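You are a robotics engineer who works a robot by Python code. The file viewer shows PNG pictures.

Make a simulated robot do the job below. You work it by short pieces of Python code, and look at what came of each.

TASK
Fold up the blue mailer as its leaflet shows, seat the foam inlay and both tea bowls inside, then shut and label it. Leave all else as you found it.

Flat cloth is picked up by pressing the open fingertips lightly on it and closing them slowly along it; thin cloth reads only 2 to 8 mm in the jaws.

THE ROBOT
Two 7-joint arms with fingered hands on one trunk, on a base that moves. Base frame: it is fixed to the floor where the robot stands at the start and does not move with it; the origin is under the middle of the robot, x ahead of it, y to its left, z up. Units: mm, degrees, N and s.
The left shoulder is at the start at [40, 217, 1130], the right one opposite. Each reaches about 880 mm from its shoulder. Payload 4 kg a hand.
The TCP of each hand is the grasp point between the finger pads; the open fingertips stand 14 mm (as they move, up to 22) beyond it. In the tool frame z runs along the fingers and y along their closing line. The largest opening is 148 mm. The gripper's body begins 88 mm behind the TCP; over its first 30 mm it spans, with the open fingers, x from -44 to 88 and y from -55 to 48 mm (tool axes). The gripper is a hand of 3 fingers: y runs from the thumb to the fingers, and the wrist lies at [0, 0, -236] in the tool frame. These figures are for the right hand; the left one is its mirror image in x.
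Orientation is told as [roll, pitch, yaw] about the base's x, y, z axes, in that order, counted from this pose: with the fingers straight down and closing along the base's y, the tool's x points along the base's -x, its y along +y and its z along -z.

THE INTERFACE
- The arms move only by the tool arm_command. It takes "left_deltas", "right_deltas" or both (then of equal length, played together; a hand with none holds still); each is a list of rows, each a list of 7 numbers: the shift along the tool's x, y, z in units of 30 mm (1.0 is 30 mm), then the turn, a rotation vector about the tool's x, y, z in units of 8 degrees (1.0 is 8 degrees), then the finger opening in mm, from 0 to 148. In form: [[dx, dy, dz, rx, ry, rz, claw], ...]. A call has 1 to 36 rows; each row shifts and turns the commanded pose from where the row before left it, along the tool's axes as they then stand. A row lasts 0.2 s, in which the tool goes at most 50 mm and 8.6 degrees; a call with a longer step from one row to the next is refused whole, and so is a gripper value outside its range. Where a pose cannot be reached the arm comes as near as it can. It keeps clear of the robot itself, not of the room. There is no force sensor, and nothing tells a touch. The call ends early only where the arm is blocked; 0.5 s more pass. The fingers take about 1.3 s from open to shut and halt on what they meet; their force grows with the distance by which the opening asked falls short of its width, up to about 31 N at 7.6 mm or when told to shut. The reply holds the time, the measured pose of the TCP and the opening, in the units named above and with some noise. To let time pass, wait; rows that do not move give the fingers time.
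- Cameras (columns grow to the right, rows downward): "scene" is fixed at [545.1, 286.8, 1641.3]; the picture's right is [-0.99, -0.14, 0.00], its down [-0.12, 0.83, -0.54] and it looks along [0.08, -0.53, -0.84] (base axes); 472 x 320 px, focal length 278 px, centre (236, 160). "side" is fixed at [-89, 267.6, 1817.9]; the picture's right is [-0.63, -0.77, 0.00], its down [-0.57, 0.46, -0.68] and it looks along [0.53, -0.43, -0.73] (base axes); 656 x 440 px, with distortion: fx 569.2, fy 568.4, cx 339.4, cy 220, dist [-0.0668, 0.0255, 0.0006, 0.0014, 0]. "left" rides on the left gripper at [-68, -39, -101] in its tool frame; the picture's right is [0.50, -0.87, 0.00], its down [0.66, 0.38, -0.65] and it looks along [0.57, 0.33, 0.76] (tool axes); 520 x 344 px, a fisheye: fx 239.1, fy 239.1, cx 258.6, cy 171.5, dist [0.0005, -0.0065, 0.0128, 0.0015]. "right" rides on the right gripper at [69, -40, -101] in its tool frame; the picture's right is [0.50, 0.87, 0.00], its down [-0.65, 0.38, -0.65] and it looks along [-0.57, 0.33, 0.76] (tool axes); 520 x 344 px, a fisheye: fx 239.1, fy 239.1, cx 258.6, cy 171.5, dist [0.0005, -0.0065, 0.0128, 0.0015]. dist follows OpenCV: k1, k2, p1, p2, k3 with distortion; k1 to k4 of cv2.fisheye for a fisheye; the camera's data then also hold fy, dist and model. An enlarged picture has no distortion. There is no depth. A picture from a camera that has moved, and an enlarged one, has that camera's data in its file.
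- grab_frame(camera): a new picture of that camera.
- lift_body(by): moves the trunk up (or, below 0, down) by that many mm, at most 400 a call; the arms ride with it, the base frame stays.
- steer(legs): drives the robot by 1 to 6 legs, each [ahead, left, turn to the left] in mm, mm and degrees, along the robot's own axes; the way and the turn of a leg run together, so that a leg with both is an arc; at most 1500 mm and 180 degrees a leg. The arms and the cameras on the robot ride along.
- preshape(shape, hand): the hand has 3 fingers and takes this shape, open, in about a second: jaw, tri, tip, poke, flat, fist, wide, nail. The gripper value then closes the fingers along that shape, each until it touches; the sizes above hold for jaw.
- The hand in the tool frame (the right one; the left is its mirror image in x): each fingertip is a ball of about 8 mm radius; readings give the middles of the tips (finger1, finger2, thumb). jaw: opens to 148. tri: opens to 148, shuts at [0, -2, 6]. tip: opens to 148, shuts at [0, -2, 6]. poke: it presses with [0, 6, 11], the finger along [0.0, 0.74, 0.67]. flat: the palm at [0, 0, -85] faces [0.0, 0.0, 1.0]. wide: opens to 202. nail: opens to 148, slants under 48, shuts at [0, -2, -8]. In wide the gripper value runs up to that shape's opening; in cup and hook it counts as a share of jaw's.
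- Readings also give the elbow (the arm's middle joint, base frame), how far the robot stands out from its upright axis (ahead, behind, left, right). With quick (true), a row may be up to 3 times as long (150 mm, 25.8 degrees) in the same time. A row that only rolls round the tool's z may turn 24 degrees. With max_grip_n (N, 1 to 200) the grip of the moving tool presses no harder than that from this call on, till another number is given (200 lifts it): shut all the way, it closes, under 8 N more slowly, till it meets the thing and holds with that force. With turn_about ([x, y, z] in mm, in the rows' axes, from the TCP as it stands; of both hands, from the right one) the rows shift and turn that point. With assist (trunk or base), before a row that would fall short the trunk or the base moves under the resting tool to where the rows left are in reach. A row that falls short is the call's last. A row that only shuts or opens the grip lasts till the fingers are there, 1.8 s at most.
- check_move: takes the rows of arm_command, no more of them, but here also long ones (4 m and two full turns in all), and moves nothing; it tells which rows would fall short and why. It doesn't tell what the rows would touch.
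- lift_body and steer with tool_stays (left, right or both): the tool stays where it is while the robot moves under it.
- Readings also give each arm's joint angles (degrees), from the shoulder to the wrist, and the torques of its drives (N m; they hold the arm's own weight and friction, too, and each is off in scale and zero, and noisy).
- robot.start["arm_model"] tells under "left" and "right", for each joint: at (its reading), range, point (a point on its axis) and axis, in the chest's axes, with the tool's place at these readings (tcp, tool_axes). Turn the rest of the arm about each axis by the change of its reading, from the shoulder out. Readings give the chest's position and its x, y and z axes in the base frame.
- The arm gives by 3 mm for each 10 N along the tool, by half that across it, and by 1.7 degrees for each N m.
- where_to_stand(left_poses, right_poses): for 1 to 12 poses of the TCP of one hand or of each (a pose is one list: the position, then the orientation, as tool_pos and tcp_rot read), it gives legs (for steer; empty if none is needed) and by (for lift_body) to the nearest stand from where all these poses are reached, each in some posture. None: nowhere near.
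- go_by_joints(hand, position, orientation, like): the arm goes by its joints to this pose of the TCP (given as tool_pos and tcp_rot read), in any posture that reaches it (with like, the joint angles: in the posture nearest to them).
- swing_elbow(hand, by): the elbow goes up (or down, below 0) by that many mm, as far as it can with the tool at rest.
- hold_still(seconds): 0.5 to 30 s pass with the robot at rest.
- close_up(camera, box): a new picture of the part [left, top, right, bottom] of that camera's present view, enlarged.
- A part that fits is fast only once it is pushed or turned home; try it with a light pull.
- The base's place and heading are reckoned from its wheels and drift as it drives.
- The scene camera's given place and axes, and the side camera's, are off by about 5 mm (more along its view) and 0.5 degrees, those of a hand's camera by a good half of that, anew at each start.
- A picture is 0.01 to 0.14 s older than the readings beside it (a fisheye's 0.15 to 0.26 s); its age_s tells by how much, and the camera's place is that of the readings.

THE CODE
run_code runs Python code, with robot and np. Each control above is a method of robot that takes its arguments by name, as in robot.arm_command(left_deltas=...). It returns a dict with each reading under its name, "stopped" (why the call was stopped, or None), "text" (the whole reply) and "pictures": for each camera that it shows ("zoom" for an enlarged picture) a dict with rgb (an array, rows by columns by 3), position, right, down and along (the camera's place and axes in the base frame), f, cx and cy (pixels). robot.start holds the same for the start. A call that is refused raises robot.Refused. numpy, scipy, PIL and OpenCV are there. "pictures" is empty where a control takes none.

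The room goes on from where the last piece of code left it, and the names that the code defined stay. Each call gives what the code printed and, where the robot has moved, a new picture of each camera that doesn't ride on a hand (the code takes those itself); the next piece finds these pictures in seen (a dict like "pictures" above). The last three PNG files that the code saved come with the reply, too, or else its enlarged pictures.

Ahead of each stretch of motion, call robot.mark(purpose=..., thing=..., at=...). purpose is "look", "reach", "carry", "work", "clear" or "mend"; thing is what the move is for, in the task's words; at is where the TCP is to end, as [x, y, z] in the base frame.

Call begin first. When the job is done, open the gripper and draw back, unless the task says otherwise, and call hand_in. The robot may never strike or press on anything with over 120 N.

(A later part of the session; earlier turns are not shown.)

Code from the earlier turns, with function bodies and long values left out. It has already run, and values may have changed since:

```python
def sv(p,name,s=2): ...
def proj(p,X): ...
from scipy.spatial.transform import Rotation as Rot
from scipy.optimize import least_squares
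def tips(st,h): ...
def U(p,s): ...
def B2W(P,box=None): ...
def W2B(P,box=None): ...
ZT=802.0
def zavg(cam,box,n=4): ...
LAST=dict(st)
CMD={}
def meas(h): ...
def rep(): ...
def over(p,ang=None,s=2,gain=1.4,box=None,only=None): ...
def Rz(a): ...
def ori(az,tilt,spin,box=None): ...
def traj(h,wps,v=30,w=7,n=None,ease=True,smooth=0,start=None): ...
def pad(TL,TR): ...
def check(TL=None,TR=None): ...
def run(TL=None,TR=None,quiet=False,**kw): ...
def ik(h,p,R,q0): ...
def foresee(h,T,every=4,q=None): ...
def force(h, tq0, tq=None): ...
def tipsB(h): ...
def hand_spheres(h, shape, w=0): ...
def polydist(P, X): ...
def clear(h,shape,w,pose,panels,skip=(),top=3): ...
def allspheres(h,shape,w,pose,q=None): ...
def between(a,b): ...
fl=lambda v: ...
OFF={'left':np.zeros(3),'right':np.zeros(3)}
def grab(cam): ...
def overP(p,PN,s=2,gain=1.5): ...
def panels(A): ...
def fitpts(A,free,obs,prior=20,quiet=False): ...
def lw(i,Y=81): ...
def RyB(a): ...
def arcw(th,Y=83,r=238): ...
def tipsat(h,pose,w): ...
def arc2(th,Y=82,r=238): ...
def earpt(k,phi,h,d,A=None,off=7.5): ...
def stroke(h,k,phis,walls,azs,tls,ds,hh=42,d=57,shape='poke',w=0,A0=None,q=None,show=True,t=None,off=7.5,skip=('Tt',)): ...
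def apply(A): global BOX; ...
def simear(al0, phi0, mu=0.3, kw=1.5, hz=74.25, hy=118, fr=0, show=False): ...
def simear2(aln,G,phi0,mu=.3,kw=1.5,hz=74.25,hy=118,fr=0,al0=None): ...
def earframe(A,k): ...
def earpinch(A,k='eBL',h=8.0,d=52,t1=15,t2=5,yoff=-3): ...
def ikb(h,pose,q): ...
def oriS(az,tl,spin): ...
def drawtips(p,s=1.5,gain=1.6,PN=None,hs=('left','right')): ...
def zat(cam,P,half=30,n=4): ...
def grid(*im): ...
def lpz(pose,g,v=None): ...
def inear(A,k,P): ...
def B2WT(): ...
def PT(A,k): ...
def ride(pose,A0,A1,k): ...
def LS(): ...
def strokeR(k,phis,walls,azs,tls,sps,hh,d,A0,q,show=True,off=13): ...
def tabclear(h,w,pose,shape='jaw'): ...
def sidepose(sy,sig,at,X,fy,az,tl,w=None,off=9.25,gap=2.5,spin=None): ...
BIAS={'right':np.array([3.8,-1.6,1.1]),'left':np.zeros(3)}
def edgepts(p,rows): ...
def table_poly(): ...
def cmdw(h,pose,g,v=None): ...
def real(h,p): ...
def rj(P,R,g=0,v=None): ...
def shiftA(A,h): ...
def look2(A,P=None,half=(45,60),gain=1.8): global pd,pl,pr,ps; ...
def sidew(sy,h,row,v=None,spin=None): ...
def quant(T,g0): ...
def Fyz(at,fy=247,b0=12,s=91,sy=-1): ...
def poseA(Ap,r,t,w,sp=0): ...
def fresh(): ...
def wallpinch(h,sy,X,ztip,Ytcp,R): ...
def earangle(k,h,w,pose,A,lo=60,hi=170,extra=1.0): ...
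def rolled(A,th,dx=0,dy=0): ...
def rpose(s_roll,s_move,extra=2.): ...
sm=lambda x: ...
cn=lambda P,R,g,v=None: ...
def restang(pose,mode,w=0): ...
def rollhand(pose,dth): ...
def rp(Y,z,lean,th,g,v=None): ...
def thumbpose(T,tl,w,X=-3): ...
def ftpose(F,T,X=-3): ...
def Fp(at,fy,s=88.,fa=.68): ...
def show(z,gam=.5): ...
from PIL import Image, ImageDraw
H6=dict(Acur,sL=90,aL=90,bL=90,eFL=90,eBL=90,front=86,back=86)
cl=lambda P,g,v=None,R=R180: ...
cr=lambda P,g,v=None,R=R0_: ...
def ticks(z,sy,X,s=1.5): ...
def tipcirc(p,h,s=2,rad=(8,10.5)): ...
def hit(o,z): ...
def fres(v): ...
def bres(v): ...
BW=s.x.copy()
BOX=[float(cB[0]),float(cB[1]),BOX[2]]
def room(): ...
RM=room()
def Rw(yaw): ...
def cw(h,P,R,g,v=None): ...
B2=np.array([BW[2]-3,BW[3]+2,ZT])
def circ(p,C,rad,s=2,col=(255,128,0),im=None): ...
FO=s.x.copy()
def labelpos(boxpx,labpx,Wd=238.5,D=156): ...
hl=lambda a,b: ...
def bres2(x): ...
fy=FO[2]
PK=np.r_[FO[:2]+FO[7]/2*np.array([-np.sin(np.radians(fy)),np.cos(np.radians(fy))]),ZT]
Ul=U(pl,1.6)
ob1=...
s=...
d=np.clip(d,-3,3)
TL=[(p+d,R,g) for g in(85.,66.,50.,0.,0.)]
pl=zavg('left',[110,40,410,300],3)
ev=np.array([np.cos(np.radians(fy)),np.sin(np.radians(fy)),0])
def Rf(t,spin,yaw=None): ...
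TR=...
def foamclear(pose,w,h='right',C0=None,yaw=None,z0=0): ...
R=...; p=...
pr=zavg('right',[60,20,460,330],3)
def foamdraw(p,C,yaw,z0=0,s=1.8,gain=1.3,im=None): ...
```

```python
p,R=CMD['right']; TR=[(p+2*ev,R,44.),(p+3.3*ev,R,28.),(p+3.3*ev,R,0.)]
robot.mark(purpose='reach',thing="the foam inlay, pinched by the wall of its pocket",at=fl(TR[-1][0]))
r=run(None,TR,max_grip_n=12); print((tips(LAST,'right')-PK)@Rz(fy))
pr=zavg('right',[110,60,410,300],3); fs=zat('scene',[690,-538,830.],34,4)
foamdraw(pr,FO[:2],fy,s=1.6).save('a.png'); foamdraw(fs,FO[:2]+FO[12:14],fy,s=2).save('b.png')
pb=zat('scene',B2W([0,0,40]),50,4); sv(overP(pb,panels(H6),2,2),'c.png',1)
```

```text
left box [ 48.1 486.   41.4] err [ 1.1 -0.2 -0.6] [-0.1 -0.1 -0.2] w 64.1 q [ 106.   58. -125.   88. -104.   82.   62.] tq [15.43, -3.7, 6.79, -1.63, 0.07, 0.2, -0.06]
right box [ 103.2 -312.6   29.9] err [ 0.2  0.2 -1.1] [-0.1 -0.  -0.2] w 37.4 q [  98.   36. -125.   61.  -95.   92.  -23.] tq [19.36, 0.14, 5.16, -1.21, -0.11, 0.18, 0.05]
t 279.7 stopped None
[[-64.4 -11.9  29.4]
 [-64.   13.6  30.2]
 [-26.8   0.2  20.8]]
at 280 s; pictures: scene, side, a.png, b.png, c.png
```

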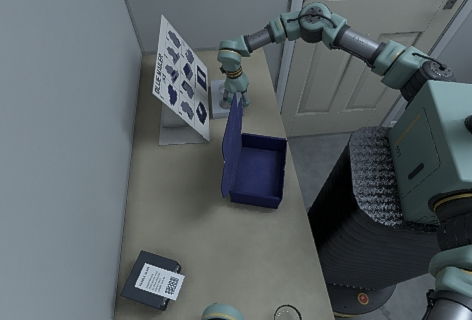

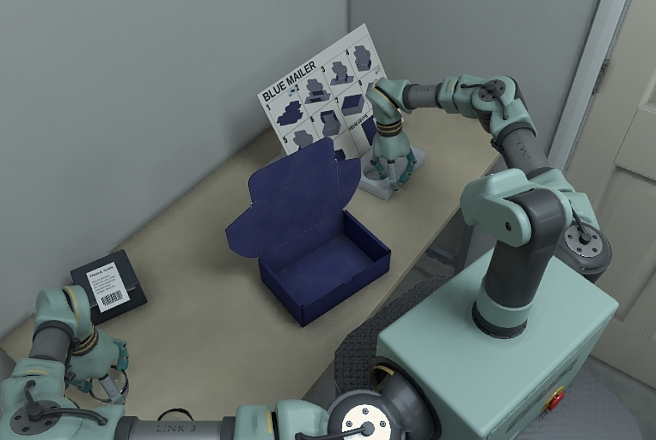

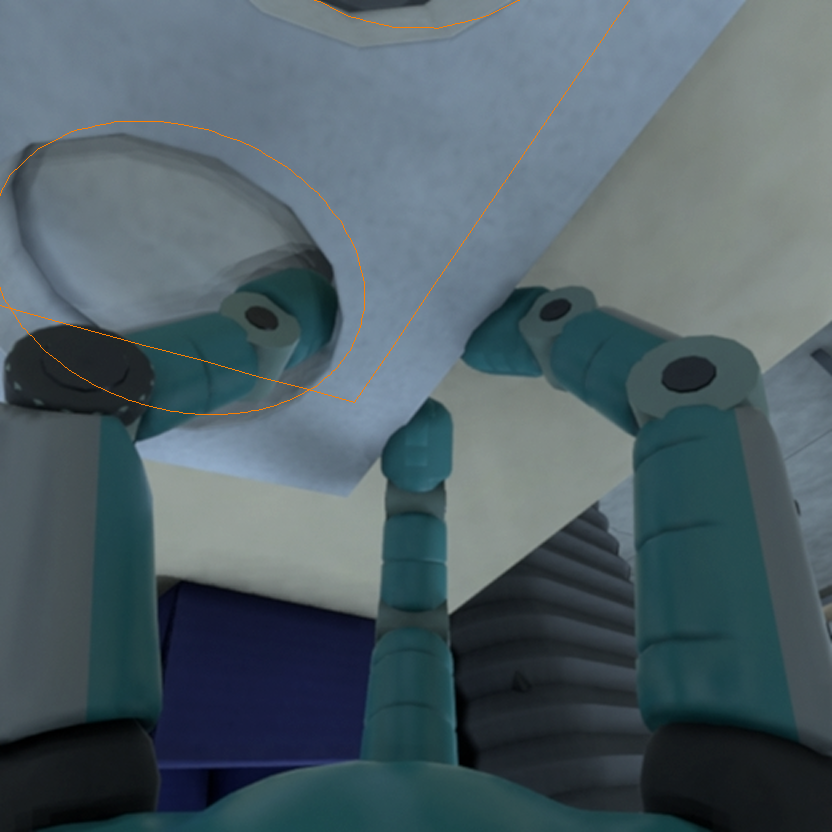

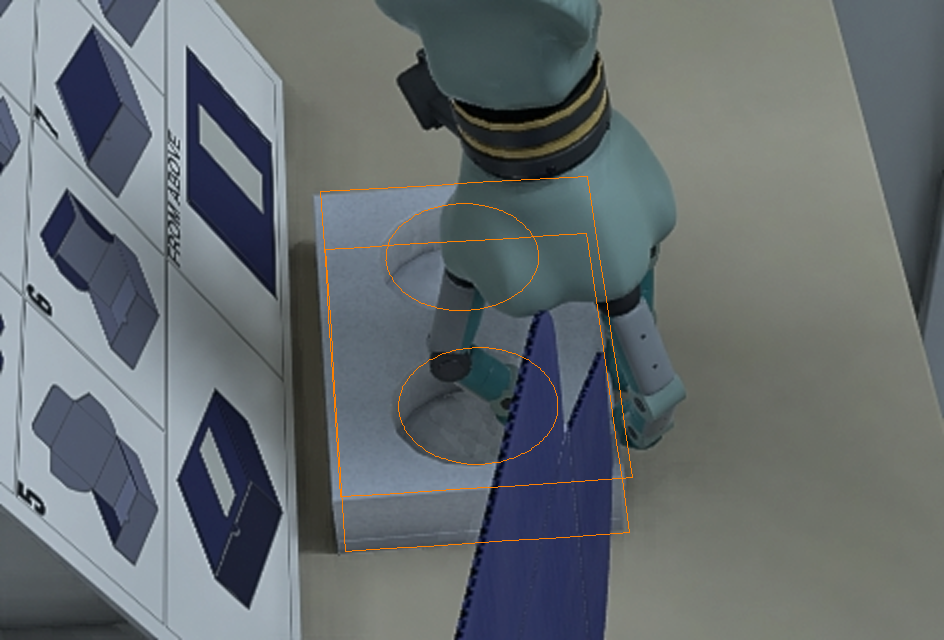

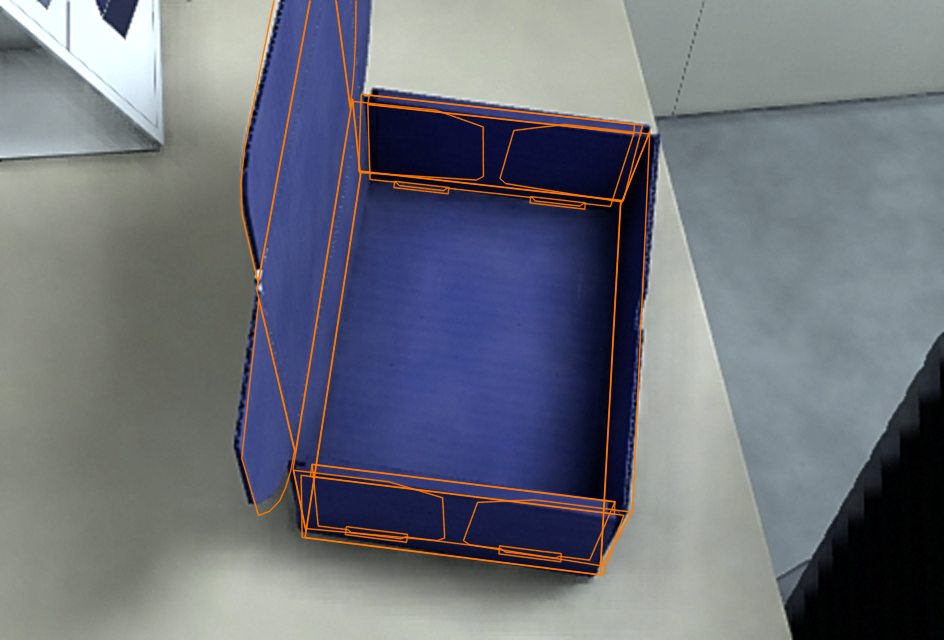

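```python
Us=U(pb,2); pd=zat('side',B2W([0,0,40]),70,4); sv(overP(pd,panels(H6),1.5,2),'b.png',1)
C0=np.r_[FO[:2],ZT]+3*ev; P0=CMD['right']; OFF['right']=np.array([0,0,0.])
def foampose(C,yaw,g=0.,v=None):
    Q=Rz(yaw-fy); w=(np.array(C)+Q@(P0[0]-C0),Q@P0[1],g); return w+(v,) if v else w
by=BOX[2]-.8
WR=[foampose(C0+[-3,0,22],fy,0,12),foampose(B2W([110,-330,72]),9,0,30),foampose(B2W([15,-285,98]),by+1,0,32),foampose(B2W([2,-200,102]),by,0,36),foampose(B2W([3,-40,102]),by,0,36),foampose(B2W([5,-2,90]),by,0,20)]
TR=traj('right',WR,smooth=.8)
PL0=CMD['left']
WL=[(PL0[0]+[0,0,25],PL0[1],0.,10),(B2W([10,400,110]),Rw(150),0.,16),(B2W([3,300,128]),Rw(150),0.,16)]
TL=traj('left',WL,smooth=.8,n=len(TR))
PN=panels(H6); PN.update(RM)
G=np.array([[a,b,z] for a in np.linspace(-61.5,61.5,7) for b in np.linspace(-93.6,93.6,11) for z in(0,34.5) ])
qL=np.array(LAST['left_joint angles']); qR=np.array(LAST['right_joint angles'])
for (p,R,g),(pl_,Rl,gl) in zip(TR,TL):
    Q=R@P0[1].T; X=W2B((G@Rz(fy).T+C0-P0[0])@Q.T+p); d=min((polydist(P,X).min(),n) for n,P in PN.items() if not n.startswith('slot'))
    qL,_,_=ik('left',pl_,Rl,qL); qR,_,_=ik('right',p,R,qR)
    print(X.mean(0).round(0),round(d[0],1),d[1],clear('right','jaw',40,(p,R),PN,top=1),between(allspheres('left','jaw',64,(pl_,Rl),qL),allspheres('right','jaw',40,(p,R),qR))[0])
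print(check(TL,TR))
```

```text
[ 167. -346.   21.] 16.7 leaf [(16.2, 'Tt', 'table')] 679.8
[ 166. -346.   30.] 21.3 leaf [(24.8, 'Tt', 'table')] 679.6
[ 158. -344.   44.] 35.1 leaf [(38.8, 'Tt', 'table')] 676.2
[ 140. -338.   62.] 56.1 leaf [(56.9, 'Tt', 'table')] 664.3
[ 118. -332.   80.] 79.6 leaf [(75.4, 'Tt', 'table')] 645.7
[  94. -322.   93.] 64.4 dR [(82.6, 'body', 'dR')] 622.3
[  67. -310.  101.] 48.3 dR [(80.9, 'body', 'dR')] 596.3
[  39. -297.  109.] 33.6 dR [(82.3, 'Tm', 'dR')] 570.6
[  19. -278.  114.] 17.4 dR [(80.6, 'Tm', 'dR')] 539.3
[   9. -247.  117.] 15.6 dR [(69.8, 'Bt', 'aR')] 497.2
[   4. -214.  118.] 18.1 dR [(50.4, 'Bt', 'aR')] 450.7
[   2. -179.  119.] 20.1 lid [(40.9, 'Tt', 'aR')] 402.8
[   2. -145.  119.] 20.0 lid [(40.6, 'Tt', 'aR')] 354.2
[   3. -110.  119.] 19.8 lid [(48.7, 'At', 'front')] 305.5
[  3. -75. 119.] 19.6 lid [(48.7, 'At', 'front')] 256.9
[  3. -44. 118.] 19.1 lid [(47.6, 'At', 'front')] 211.8
[  4. -22. 114.] 17.9 lid [(43.6, 'At', 'front')] 175.4
[  5.  -8. 109.] 16.7 lid [(39.8, 'At', 'front')] 151.2
[  5.  -2. 107.] 16.2 lid [(38.0, 'At', 'front')] 140.0
every row is in reach
left fingertips at the last pose, as now bent (base frame): [[487.0, 109.0, 924.0], [546.0, 77.0, 924.0], [546.0, 145.0, 924.0]]
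right fingertips at the last pose, as now bent (base frame): [[465.0, -160.0, 923.0], [465.0, -134.0, 923.0], [502.0, -147.0, 914.0]]
at 280 s; pictures: scene, side, b.png
```

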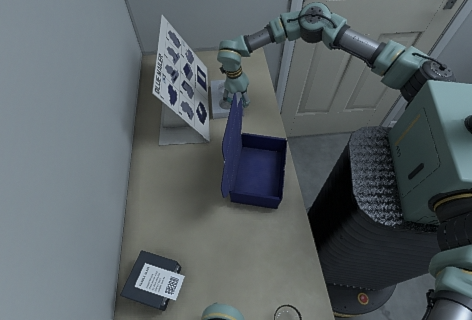

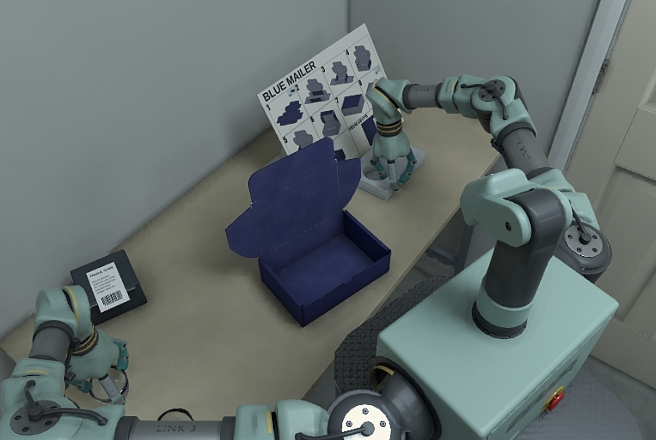

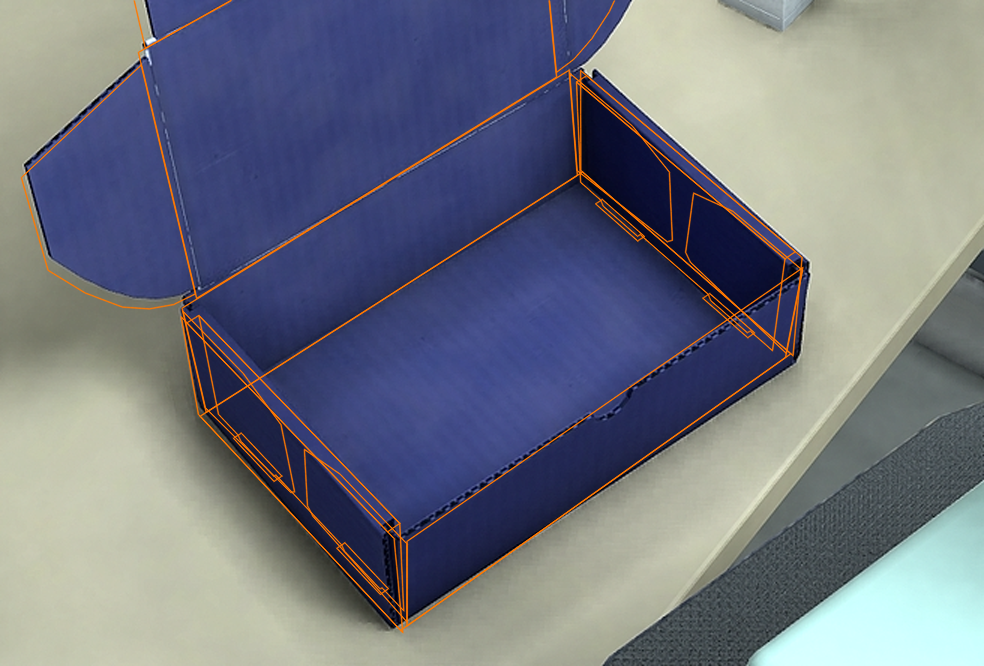

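```python
Ud=U(pd,1.5)
obs=[(('front',-149,114.5),Ud(398,538)),(('front',-149,-114.5),Ud(807,272)),(('base',-76.5,118),Ud(394,628)),(('base',-76.5,-118),Ud(798,358)),(('back',149,114.5),Ud(180,298)),(('sR',78,-191),Ud(595,70)),(('dL',269,170.5),Ud(26,166)),(('dL',214,170.5),Ud(50,256)),
(('front',-149,-114.5),Us(657,136)),(('sR',78,-191),Us(373,89)),(('sR',-78,-191),Us(648,126)),(('back',149,114.5),Us(290,463)),(('base',-76.5,118),Us(595,577)),(('dL',269,170.5),Us(236,447)),(('dL',214,170.5),Us(250,503))]
A=fitpts(H6,['x','y','yaw','front','back','lid'],obs); H6=apply(A); RM=room(); by=BOX[2]
WR=[foampose(C0+[-3,0,22],fy,0,12),foampose(B2W([112,-328,72]),9,0,30),foampose(B2W([15,-290,98]),by+1,0,32),foampose(B2W([0,-200,102]),by,0,36),foampose(B2W([3,-40,102]),by,0,36),foampose(B2W([6,-2,90]),by,0,20)]
TR=traj('right',WR,smooth=.8)
WL=[(PL0[0]+[0,0,25],PL0[1],0.,10),(B2W([10,400,110]),Rw(150),0.,16),(B2W([3,300,128]),Rw(150),0.,16)]
TL=traj('left',WL,smooth=.8,n=len(TR)); print(check(TL,TR)[:40])
robot.mark(purpose='carry',thing="the foam inlay to the mailer (the left hand brings a tea bowl near)",at=fl(TR[-1][0]))
r=run(TL,TR); print(LAST['right_fingertips'],LAST['left_fingertips'])
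ps=zat('scene',B2W([0,0,90]),55,4); pd=zat('side',B2W([0,0,90]),70,4); pr=grab('right')
Cn=B2W([6,-2,0])
foamdraw(ps,Cn,by,90,s=2,im=Image.fromarray(overP(ps,panels(H6),2,1.8))).save('a.png'); foamdraw(pd,Cn,by,90,s=1.5,im=Image.fromarray(overP(pd,panels(H6),1.5,1.8))).save('b.png'); foamdraw(pr,Cn,by,90,s=2,im=Image.fromarray(overP(pr,panels(H6),2,1.5))).save('c.png')
```

```text
{'x': -1.2, 'y': -1.4, 'yaw': -1.9, 'front': 86.2, 'back': 84.6, 'lid': 0.6} res mm [0.7 0.8 0.5 1.7 2.4 1.4 0.3 1.3 1.2 1.3 2.  2.3 0.9 0.6 0.7]
BOX [ 525.6 -192.5   -1.1]
every row is in reach
left fingertips at
left box [  4.2 301.1 127.9] err [ 1.2  1.1 -0.1] [-0.1 -0.1 -0.2] w 63.8 q [ 113.   45. -117.  109. -104.   90.   92.] tq [16.46, -2.69, 7.06, -1.68, 0.1, 0.23, -0.01]
right box [-47.7  44.4 122.4] err [1.7 0.1 1.4] [ 0.2  0.1 -0.1] w 36.1 q [ 106.   14. -107.  102.  -94.   90.   55.] tq [17.61, 1.49, 6.26, -0.85, 0.08, 0.16, -0.03]
t 284.7 stopped None
[[11.9, 11.2, 2.2], [-11.7, 11.5, 1.9], [0.2, -26.5, 6.2]] [[-33.7, 18.9, 6.3], [33.2, 19.3, 4.9], [0.1, -39.9, 5.4]]
at 285 s; pictures: scene, side, a.png, b.png, c.png
```

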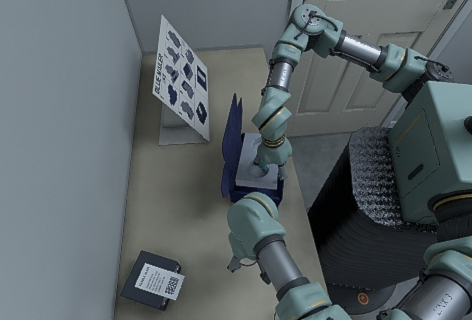

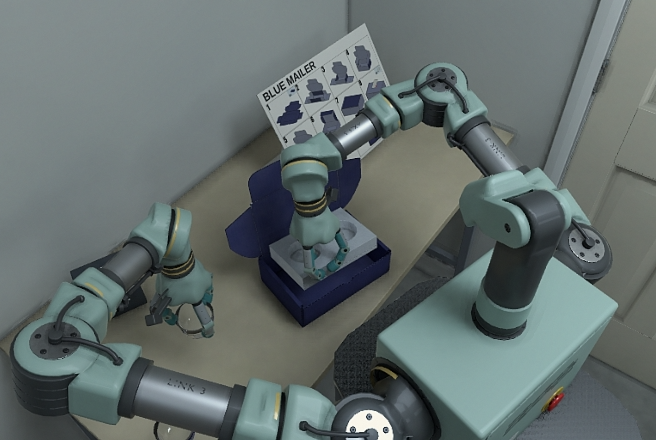

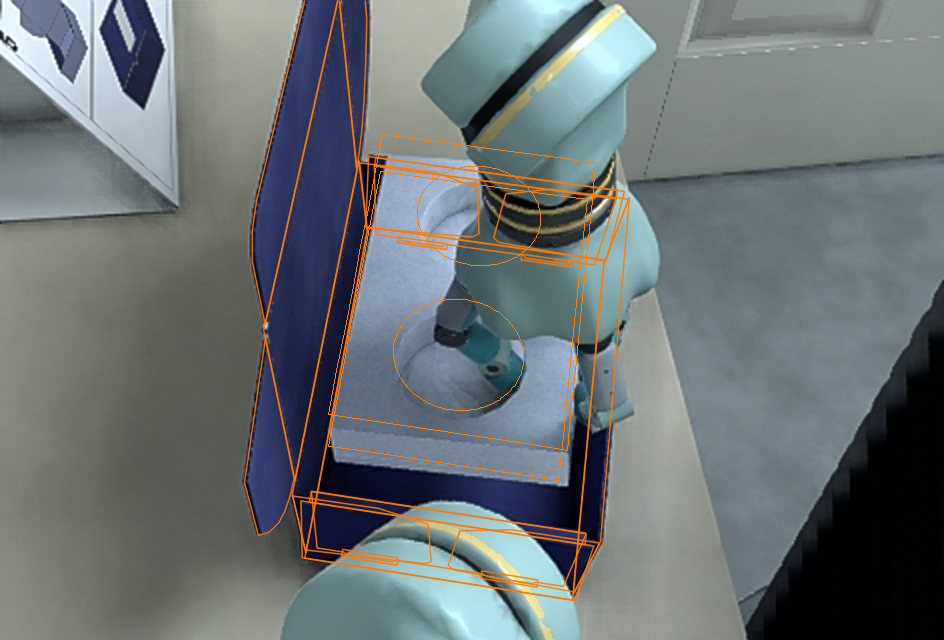

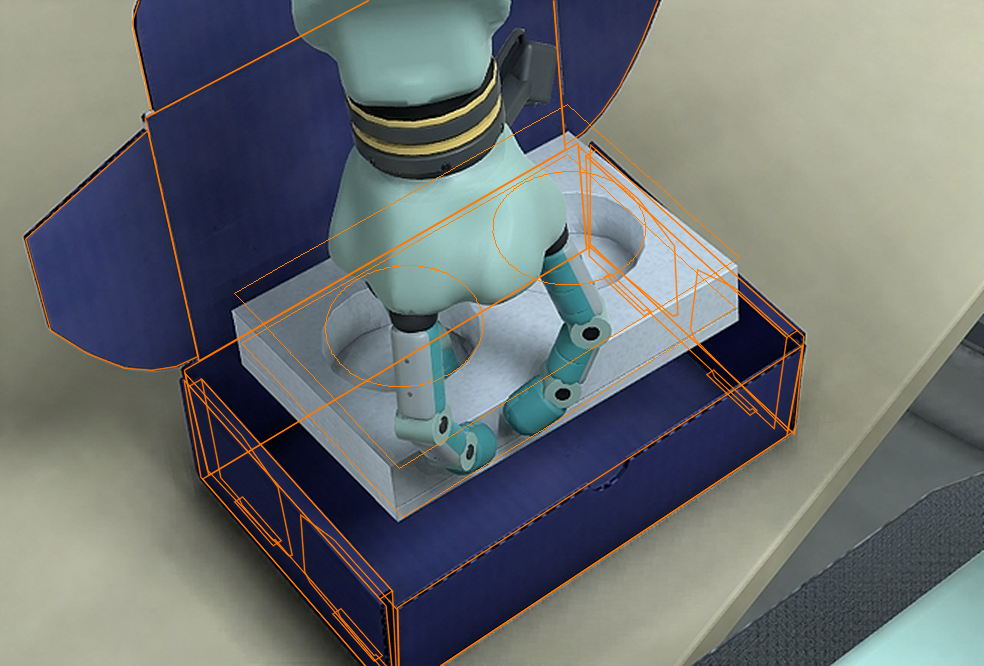

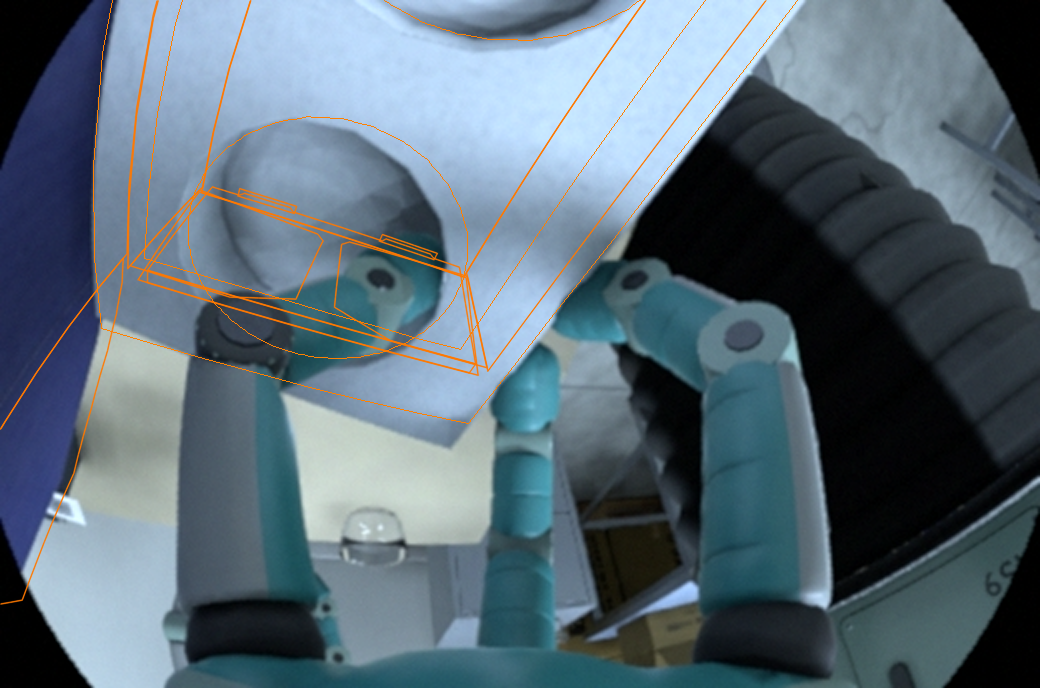

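```python
Ud,Us=U(pd,1.5),U(ps,2)
fo=[((1,1,1),Ud(232,312)),((1,-1,1),Ud(569,132)),((-1,-1,1),Ud(738,266)),((-1,1,1),Ud(395,471)),((-1,1,0),Ud(398,522)),((-1,-1,0),Ud(738,320)),((1,1,0),Ud(242,362)),((1,1,1),Us(332,429)),((1,1,0),Us(335,460)),((-1,1,1),Us(571,454)),((-1,1,0),Us(568,486)),((1,-1,1),Us(387,156))]
def fpt(v,k): return Rot.from_euler('xyz',v[3:],degrees=True).apply([k[0]*FO[3]/2,k[1]*FO[4]/2,k[2]*FO[5]])+v[:3]
def fitfoam(fo,x0):
    def res(v):
        r=[]
        for k,(p,u,w_) in fo:
            X=B2W(fpt(v,k)); r+=list((proj(p,X)[0]-[u,w_])/p['f']*np.linalg.norm(X-p['position']))
        return r
    s=least_squares(res,x0,loss='soft_l1'); print(s.x.round(1),np.abs(s.fun).max().round(1)); return s.x
v=fitfoam(fo,[6,-2,90,0,0,0.])
for k in[(1,1,0),(1,-1,0),(-1,-1,0),(-1,1,0),(-1,1,1),(1,-1,1)]: print(k,fpt(v,k).round(1))
print(tipsB('right'))
```

```text
[ 0.1  2.4 85.9  1.5  5.7 -0.4] 1.6
(1, 1, 0) [62.2 95.5 82.2]
(1, -1, 0) [ 60.4 -91.6  77.3]
(-1, -1, 0) [-62.1 -90.7  89.5]
(-1, 1, 0) [-60.3  96.4  94.5]
(-1, 1, 1) [-56.9  95.4 128.8]
(1, -1, 1) [ 63.8 -92.5 111.6]
[[-59.1  32.6 122.2]
 [-59.3  56.2 122.6]
 [-22.7  44.2 111.6]]
at 285 s; pictures: none, as the robot has not moved
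```

```python
BIAS['right']=np.array([5.,-4.,0]); BIAS['left']=np.array([3.,-2.,0])
p,R=CMD['right']; Q=Rz(BOX[2])@Rot.from_euler('xyz',[-1.2,0,.4],degrees=True).as_matrix()@Rz(-BOX[2]); dB=Rz(BOX[2])@[4,-2.4,0]
TR=traj('right',[(p+dB+[0,0,-14],Q@R,0.,12),(p+dB+[0,0,-72],Q@R,0.,18),(p+dB+[0,0,-91],Q@R,0.,8)],smooth=.5); print(check(None,TR)[:30])
tqR0=LAST['right_joint torques']
robot.mark(purpose='carry',thing="the foam inlay, down onto the mailer's base",at=fl(TR[-1][0]))
r=run(None,TR); print(tipsB('right'),force('right',tqR0))
ps=zat('scene',B2W([0,0,30]),48,4); pd=zat('side',B2W([0,0,30]),62,4); pr=grab('right')
Cn=B2W([7,0,0])
foamdraw(ps,Cn,by,2.5,s=2,gain=1.8).save('a.png'); foamdraw(pd,Cn,by,2.5,s=1.5,gain=1.8).save('b.png'); sv(over(pr,False,2,1.6),'c.png',1)
```

```text
every row is in reach
right fi
left box [  4.1 301.2 128.1] err [1.1 1.2 0.1] [-0.1 -0.1 -0.2] w 63.9 q [ 113.   45. -117.  109. -104.   90.   92.] tq [15.81, -3.39, 6.74, -1.91, 0.11, 0.19, -0.02]
right box [-43.3  40.9  31.7] err [ 2.1 -1.   1.7] [ 0.1 -0.1  0.1] w 35.8 q [  97.   12. -112.  100. -100.   84.   58.] tq [16.97, 0.76, 5.45, -0.22, -0.06, 0.01, 0.0]
t 286.9 stopped None
[[-55.6  27.9  30.4]
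 [-56.3  53.4  30.9]
 [-19.1  41.3  21.9]] [ 0.  -0.4  3.3]
at 287 s; pictures: scene, side, a.png, b.png, c.png
```

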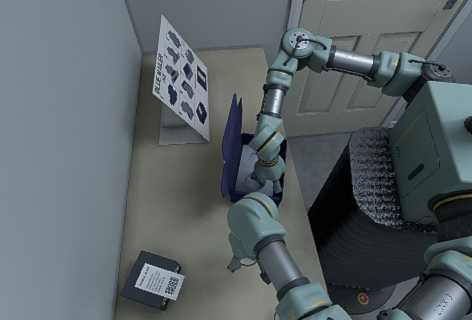

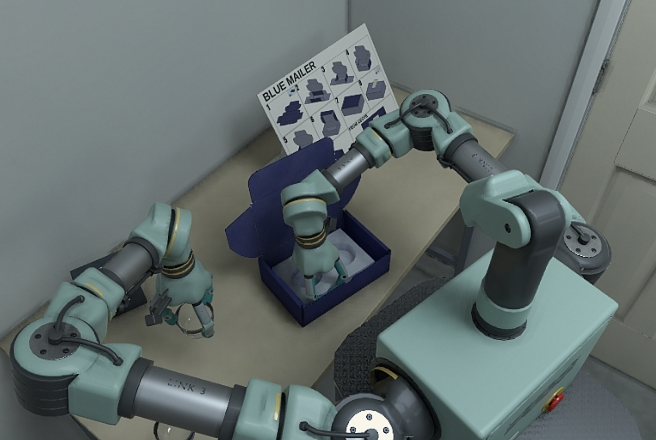

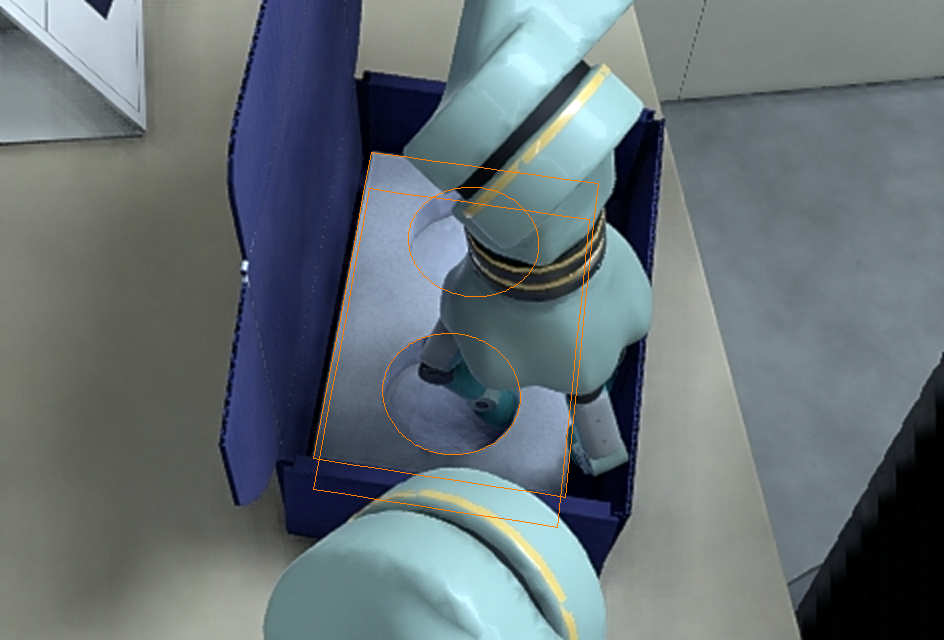

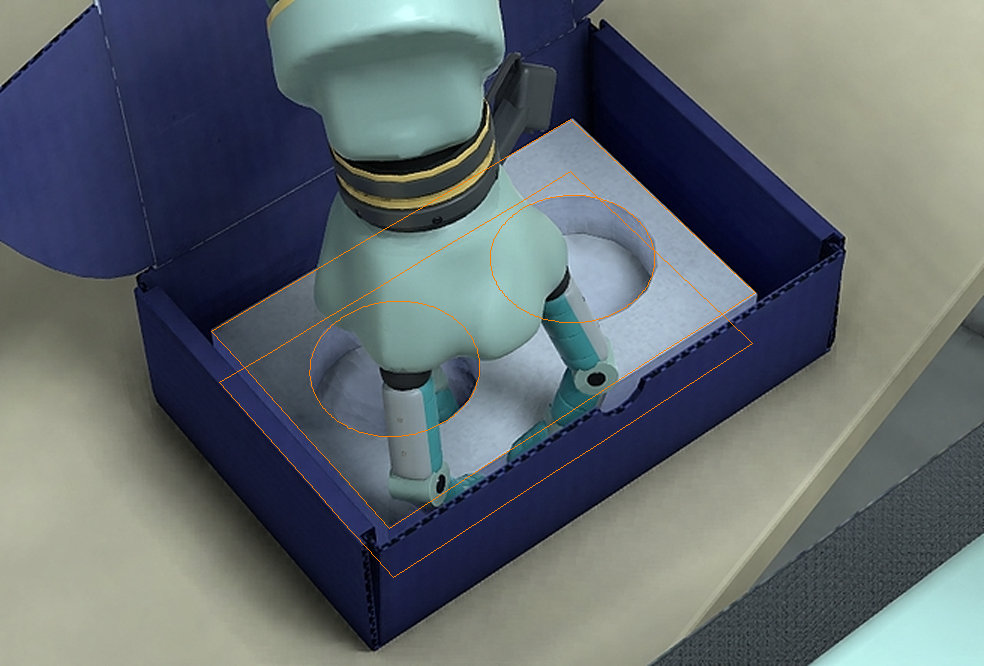

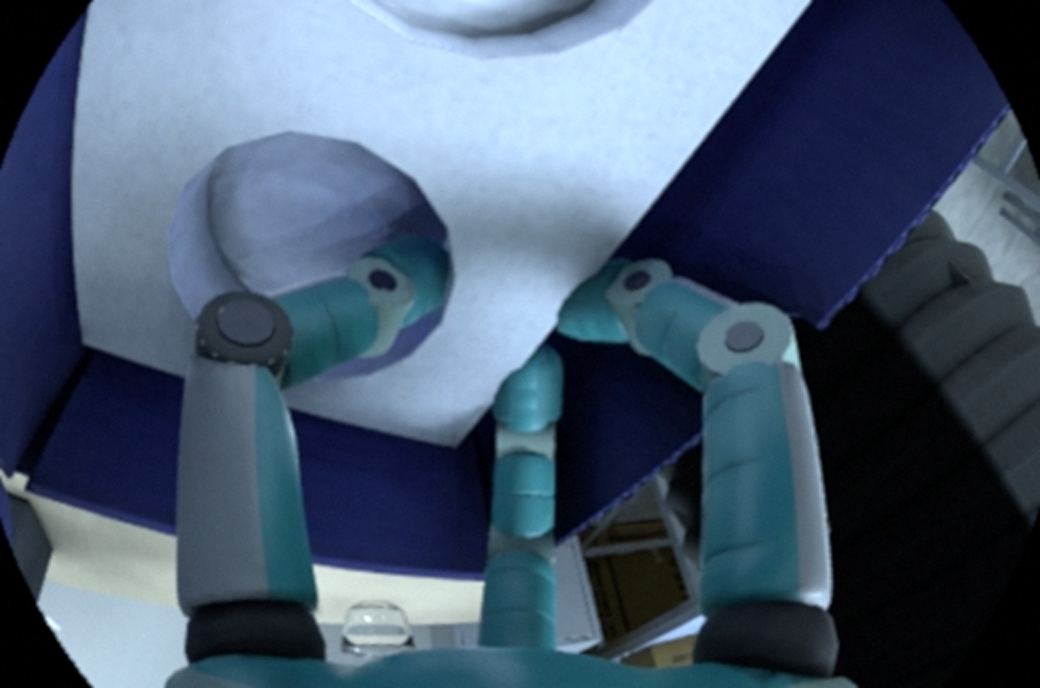

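```python
OFF['right']=np.array([1.5,-.5,1.2]); OFF['left']=np.array([.5,.5,.3]); FB=np.array([7.,0,2.5])
p,R=CMD['right']; ex=Rz(BOX[2])@[1.,0,0]
TR=[(p+1.5*ex+[0,0,1],R,44.),(p+1.5*ex+[0,0,6],R,44.)]
RA=ori(-90,18,90)
TR+=quant(traj('right',[(p+5*ex+[0,0,40],R,44.,20),cr([-38,20,110],44,35,R),cr([-10,-120,190],40,42,ori(-60,10,90)),cr([50,-235,255],36,42,RA)],smooth=.8,start=TR[-1]),44.)
R150=ori(0,0,150)
TL=[(CMD['left'][0],CMD['left'][1],0.)]*5+traj('left',[cl([7,120,138],0.,40,R150),cl([7,-35,134],0.,40,R150),cl([7,-46,96],0.,20,R150)],smooth=.8)
TL,TR=pad(TL,TR); PN=panels(H6); PN.update(RM); qL=np.array(LAST['left_joint angles']); qR=np.array(LAST['right_joint angles'])
for (p,R,g),(pl_,Rl,gl) in zip(TR,TL):
    qL,_,_=ik('left',pl_,Rl,qL); qR,_,_=ik('right',p,R,qR)
    print(W2B(p).round(0),round(g),clear('right','jaw',g,(real('right',p),R),PN,top=1),W2B(pl_).round(0),clear('left','jaw',64,(real('left',pl_),Rl),PN,top=1),between(allspheres('left','jaw',64,(pl_,Rl),qL),allspheres('right','jaw',g,(p,R),qR)))
print(check(TL,TR)[:60],qL.round(0),qR.round(0))
```

```text
[-44.  42.  31.] 44 [(4.2, 'Bm', 'front')] [  3. 300. 128.] [(90.8, 'Am', 'dL')] (149.2, 'body', 'wrist')
[-44.  42.  36.] 44 [(4.7, 'Bm', 'front')] [  3. 300. 128.] [(90.8, 'Am', 'dL')] (149.6, 'body', 'wrist')
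[-43.  42.  42.] 44 [(5.9, 'Bm', 'front')] [  3. 300. 128.] [(90.8, 'Am', 'dL')] (150.2, 'body', 'wrist')
[-42.  42.  56.] 44 [(8.8, 'Bd', 'front')] [  3. 300. 128.] [(90.8, 'Am', 'dL')] (148.1, 'fore', 'wrist')
[-39.  35.  78.] 44 [(13.6, 'Bt', 'front')] [  3. 300. 128.] [(90.8, 'Am', 'dL')] (149.3, 'wrist', 'wrist')
[-35.  17. 103.] 44 [(28.6, 'Bt', 'front')] [  3. 287. 129.] [(80.5, 'Am', 'dL')] (151.9, 'wrist', 'wrist')
[-29. -11. 124.] 44 [(49.1, 'At', 'front')] [  4. 259. 130.] [(61.3, 'Am', 'dL')] (157.1, 'wrist', 'wrist')
[-22. -44. 143.] 44 [(47.7, 'Tm', 'lid')] [  6. 222. 132.] [(47.9, 'Am', 'dL')] (162.8, 'wrist', 'wrist')
[-16. -78. 163.] 44 [(43.5, 'Tm', 'lid')] [  7. 185. 134.] [(46.8, 'Am', 'dL')] (168.2, 'Am', 'Bm')
[  -8. -111.  181.] 40 [(39.9, 'Tm', 'dR')] [  8. 148. 136.] [(45.9, 'Am', 'lid')] (168.3, 'Ap', 'Bm')
[   4. -143.  200.] 40 [(41.7, 'Tm', 'dR')] [  9. 110. 137.] [(45.2, 'Am', 'lid')] (163.9, 'body', 'Bm')
[  20. -174.  217.] 40 [(41.9, 'Td', 'dR')] [ 10.  73. 137.] [(45.0, 'Am', 'lid')] (157.8, 'body', 'Bm')
[  36. -205.  235.] 40 [(47.8, 'Tt', 'dR')] [ 10.  36. 136.] [(44.9, 'Tm', 'lid')] (154.6, 'body', 'Bm')
[  48. -228.  248.] 36 [(66.4, 'Tt', 'dR')] [ 10.  -1. 135.] [(44.8, 'Tm', 'lid')] (140.8, 'wrist', 'Bm')
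[  53. -239.  254.] 36 [(76.8, 'Tt', 'dR')] [ 10. -30. 129.] [(44.4, 'Tm', 'lid')] (121.1, 'wrist', 'Bm')
[  53. -239.  254.] 36 [(76.8, 'Tt', 'dR')] [ 10. -43. 115.] [(41.7, 'At', 'aR')] (105.3, 'wrist', 'Bm')
[  53. -239.  254.] 36 [(76.8, 'Tt', 'dR')] [ 10. -47. 102.] [(30.1, 'At', 'aR')] (98.8, 'wrist', 'Bm')
[  53. -239.  254.] 36 [(76.8, 'Tt', 'dR')] [ 10. -49.  96.] [(25.4, 'At', 'aR')] (96.1, 'wrist', 'Bm')
every row is in reach
left fingertips at the last pose, as n [ 101.   -6. -107.   78. -101.   90.  113.] [ 121.   53. -112.   86.  -89.  102.   -1.]
at 287 s; pictures: scene, side
```

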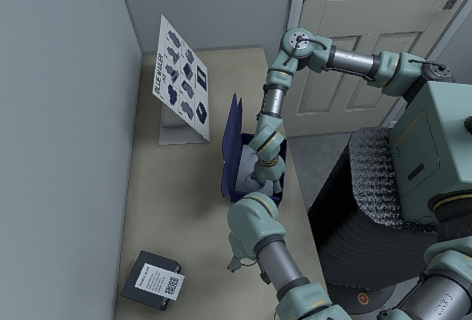

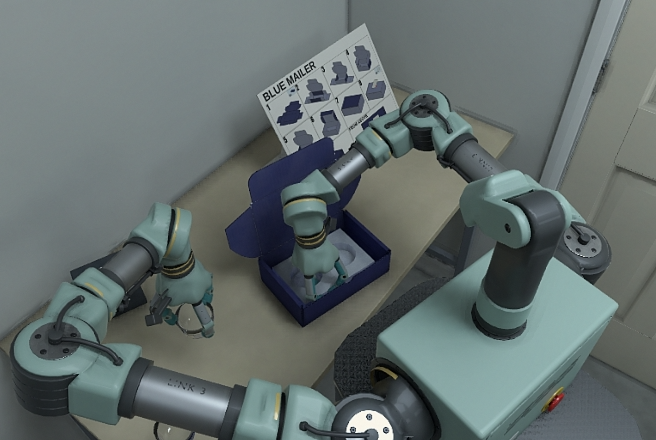

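```python
robot.mark(purpose='carry',thing="the first tea bowl to the foam's right pocket (the right hand lets go of the foam)",at=fl(TL[-1][0]))
r=run(TL,TR); print(LAST['left_fingertips'])
ps=zat('scene',B2W([0,0,50]),48,4); pd=zat('side',B2W([0,0,50]),62,4); pl=zavg('left',[90,40,430,320],4)
Cn=B2W([7,0,0]); Cl=B2W(np.array([7,0,0])+BIAS['left'])
foamdraw(ps,Cn,by,2.5,s=2,gain=1.8).save('a.png'); foamdraw(pd,Cn,by,2.5,s=1.5,gain=1.8).save('b.png'); im=foamdraw(pl,Cl,by,2.5,s=2,gain=1.5); circ(pl,meas('left')[0]+[0,0,1],35.9,im=im,col=(0,255,0)).save('c.png')
```

```text
left box [ 10.1 -46.2  95.4] err [ 0.7  2.3 -0.3] [-0.3  0.2 -0.1] w 63.8 q [ 102.   -4. -107.   81. -101.   89.  114.] tq [19.18, 1.7, 6.6, -1.7, 0.1, 0.18, -0.01]
right box [  51.8 -238.5  254.3] err [-1.7  0.1  0.5] [-0.3  0.1  0. ] w 35.4 q [ 121.   53. -111.   88.  -89.  103.    1.] tq [15.17, -4.67, 6.24, -0.87, 0.17, 0.05, 0.01]
t 291.7 stopped None
[[-33.0, 19.8, 5.5], [33.2, 19.3, 4.9], [0.1, -39.9, 5.4]]
at 292 s; pictures: scene, side, a.png, b.png, c.png
```

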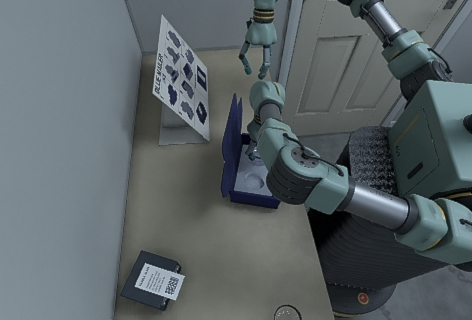

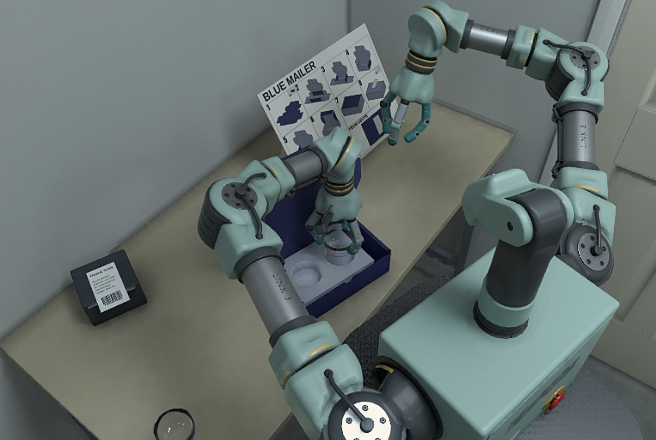

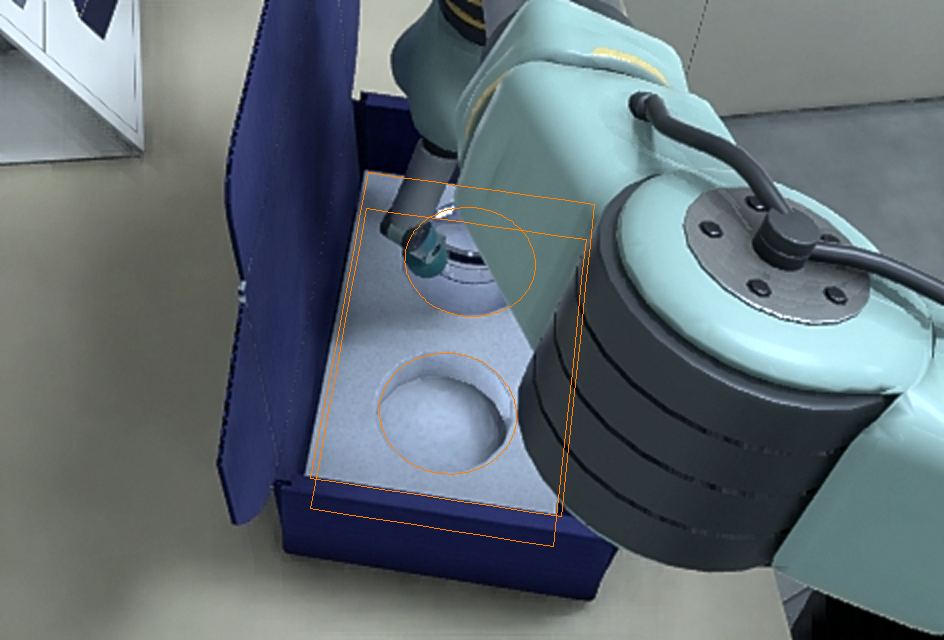

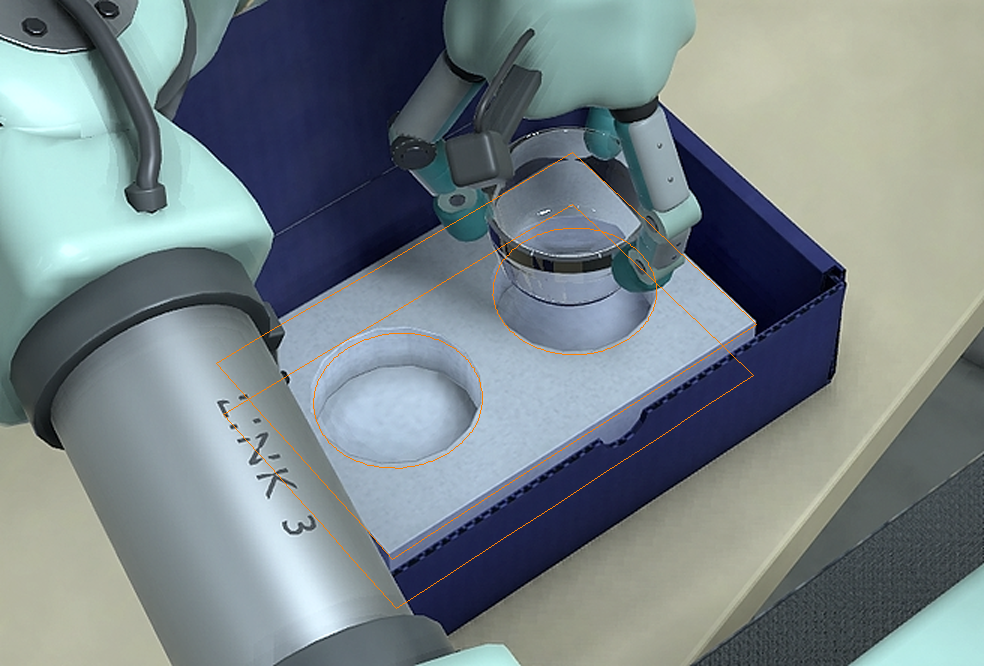

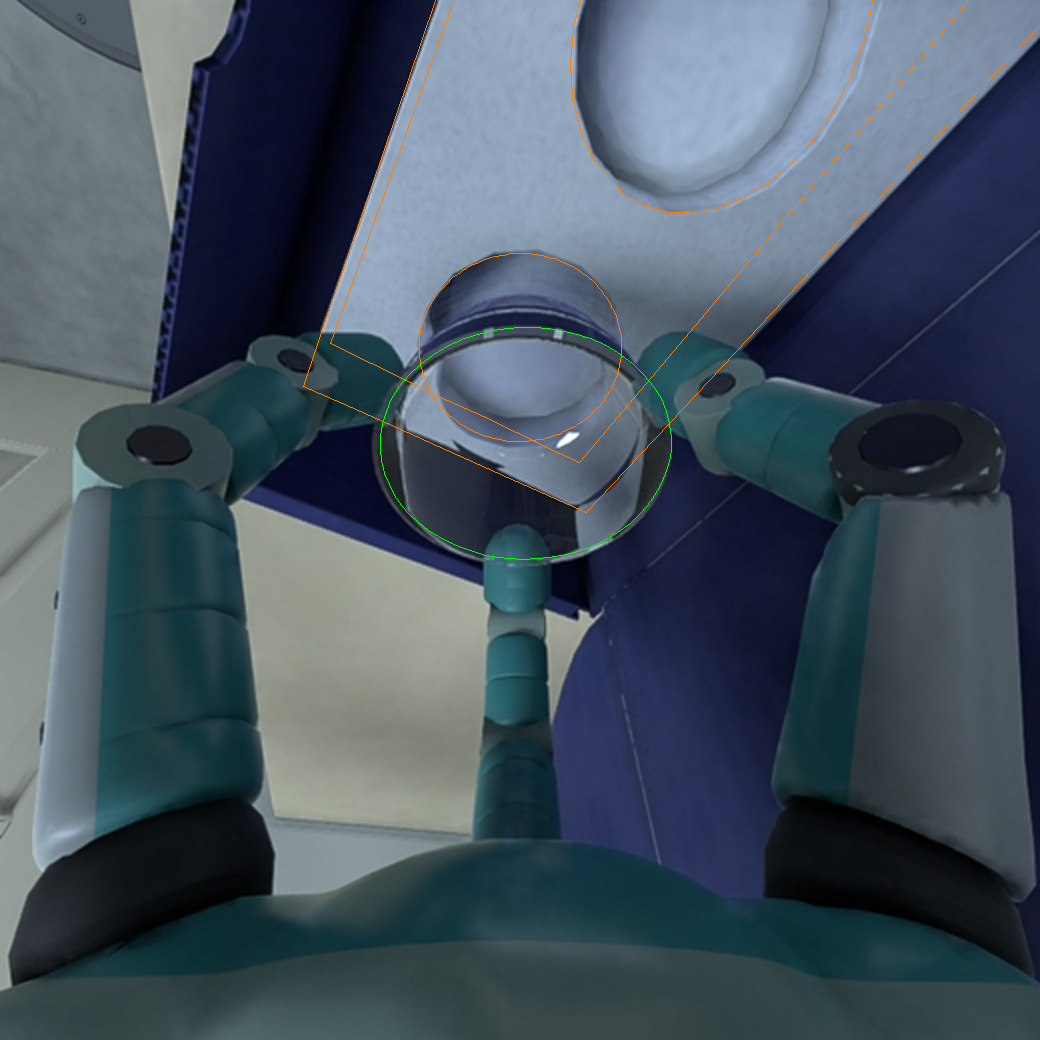

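```python
import time, inspect
print(FO,PK,BW,B2)
p=grab('left'); sv(p['rgb'],'l.png',3)
z=zat('side',B2W([0,0,60]),70,4); sv(z['rgb'],'s.png',1)
rep()
```

```text
[ 696.1 -534.9   13.7  123.1  187.2   34.5   34.4   91.9   10.2   34.5
   -4.4    3.8   -4.8    5.3] [ 685.2 -490.3  802. ] [563.6 295.9 408.7 242.2  35.8  45.4] [405.7 244.2 802. ]
left box [ 10.1 -46.2  95.4] err [ 0.7  2.3 -0.3] [-0.3  0.2 -0.1] w 63.8 q [ 102.   -4. -107.   81. -101.   89.  114.] tq [19.18, 1.7, 6.6, -1.7, 0.1, 0.18, -0.01]
right box [  51.8 -238.5  254.3] err [-1.7  0.1  0.5] [-0.3  0.1  0. ] w 35.4 q [ 121.   53. -111.   88.  -89.  103.    1.] tq [15.17, -4.67, 6.24, -0.87, 0.17, 0.05, 0.01]
t 291.7 stopped None
at 292 s; pictures: l.png, s.png
```

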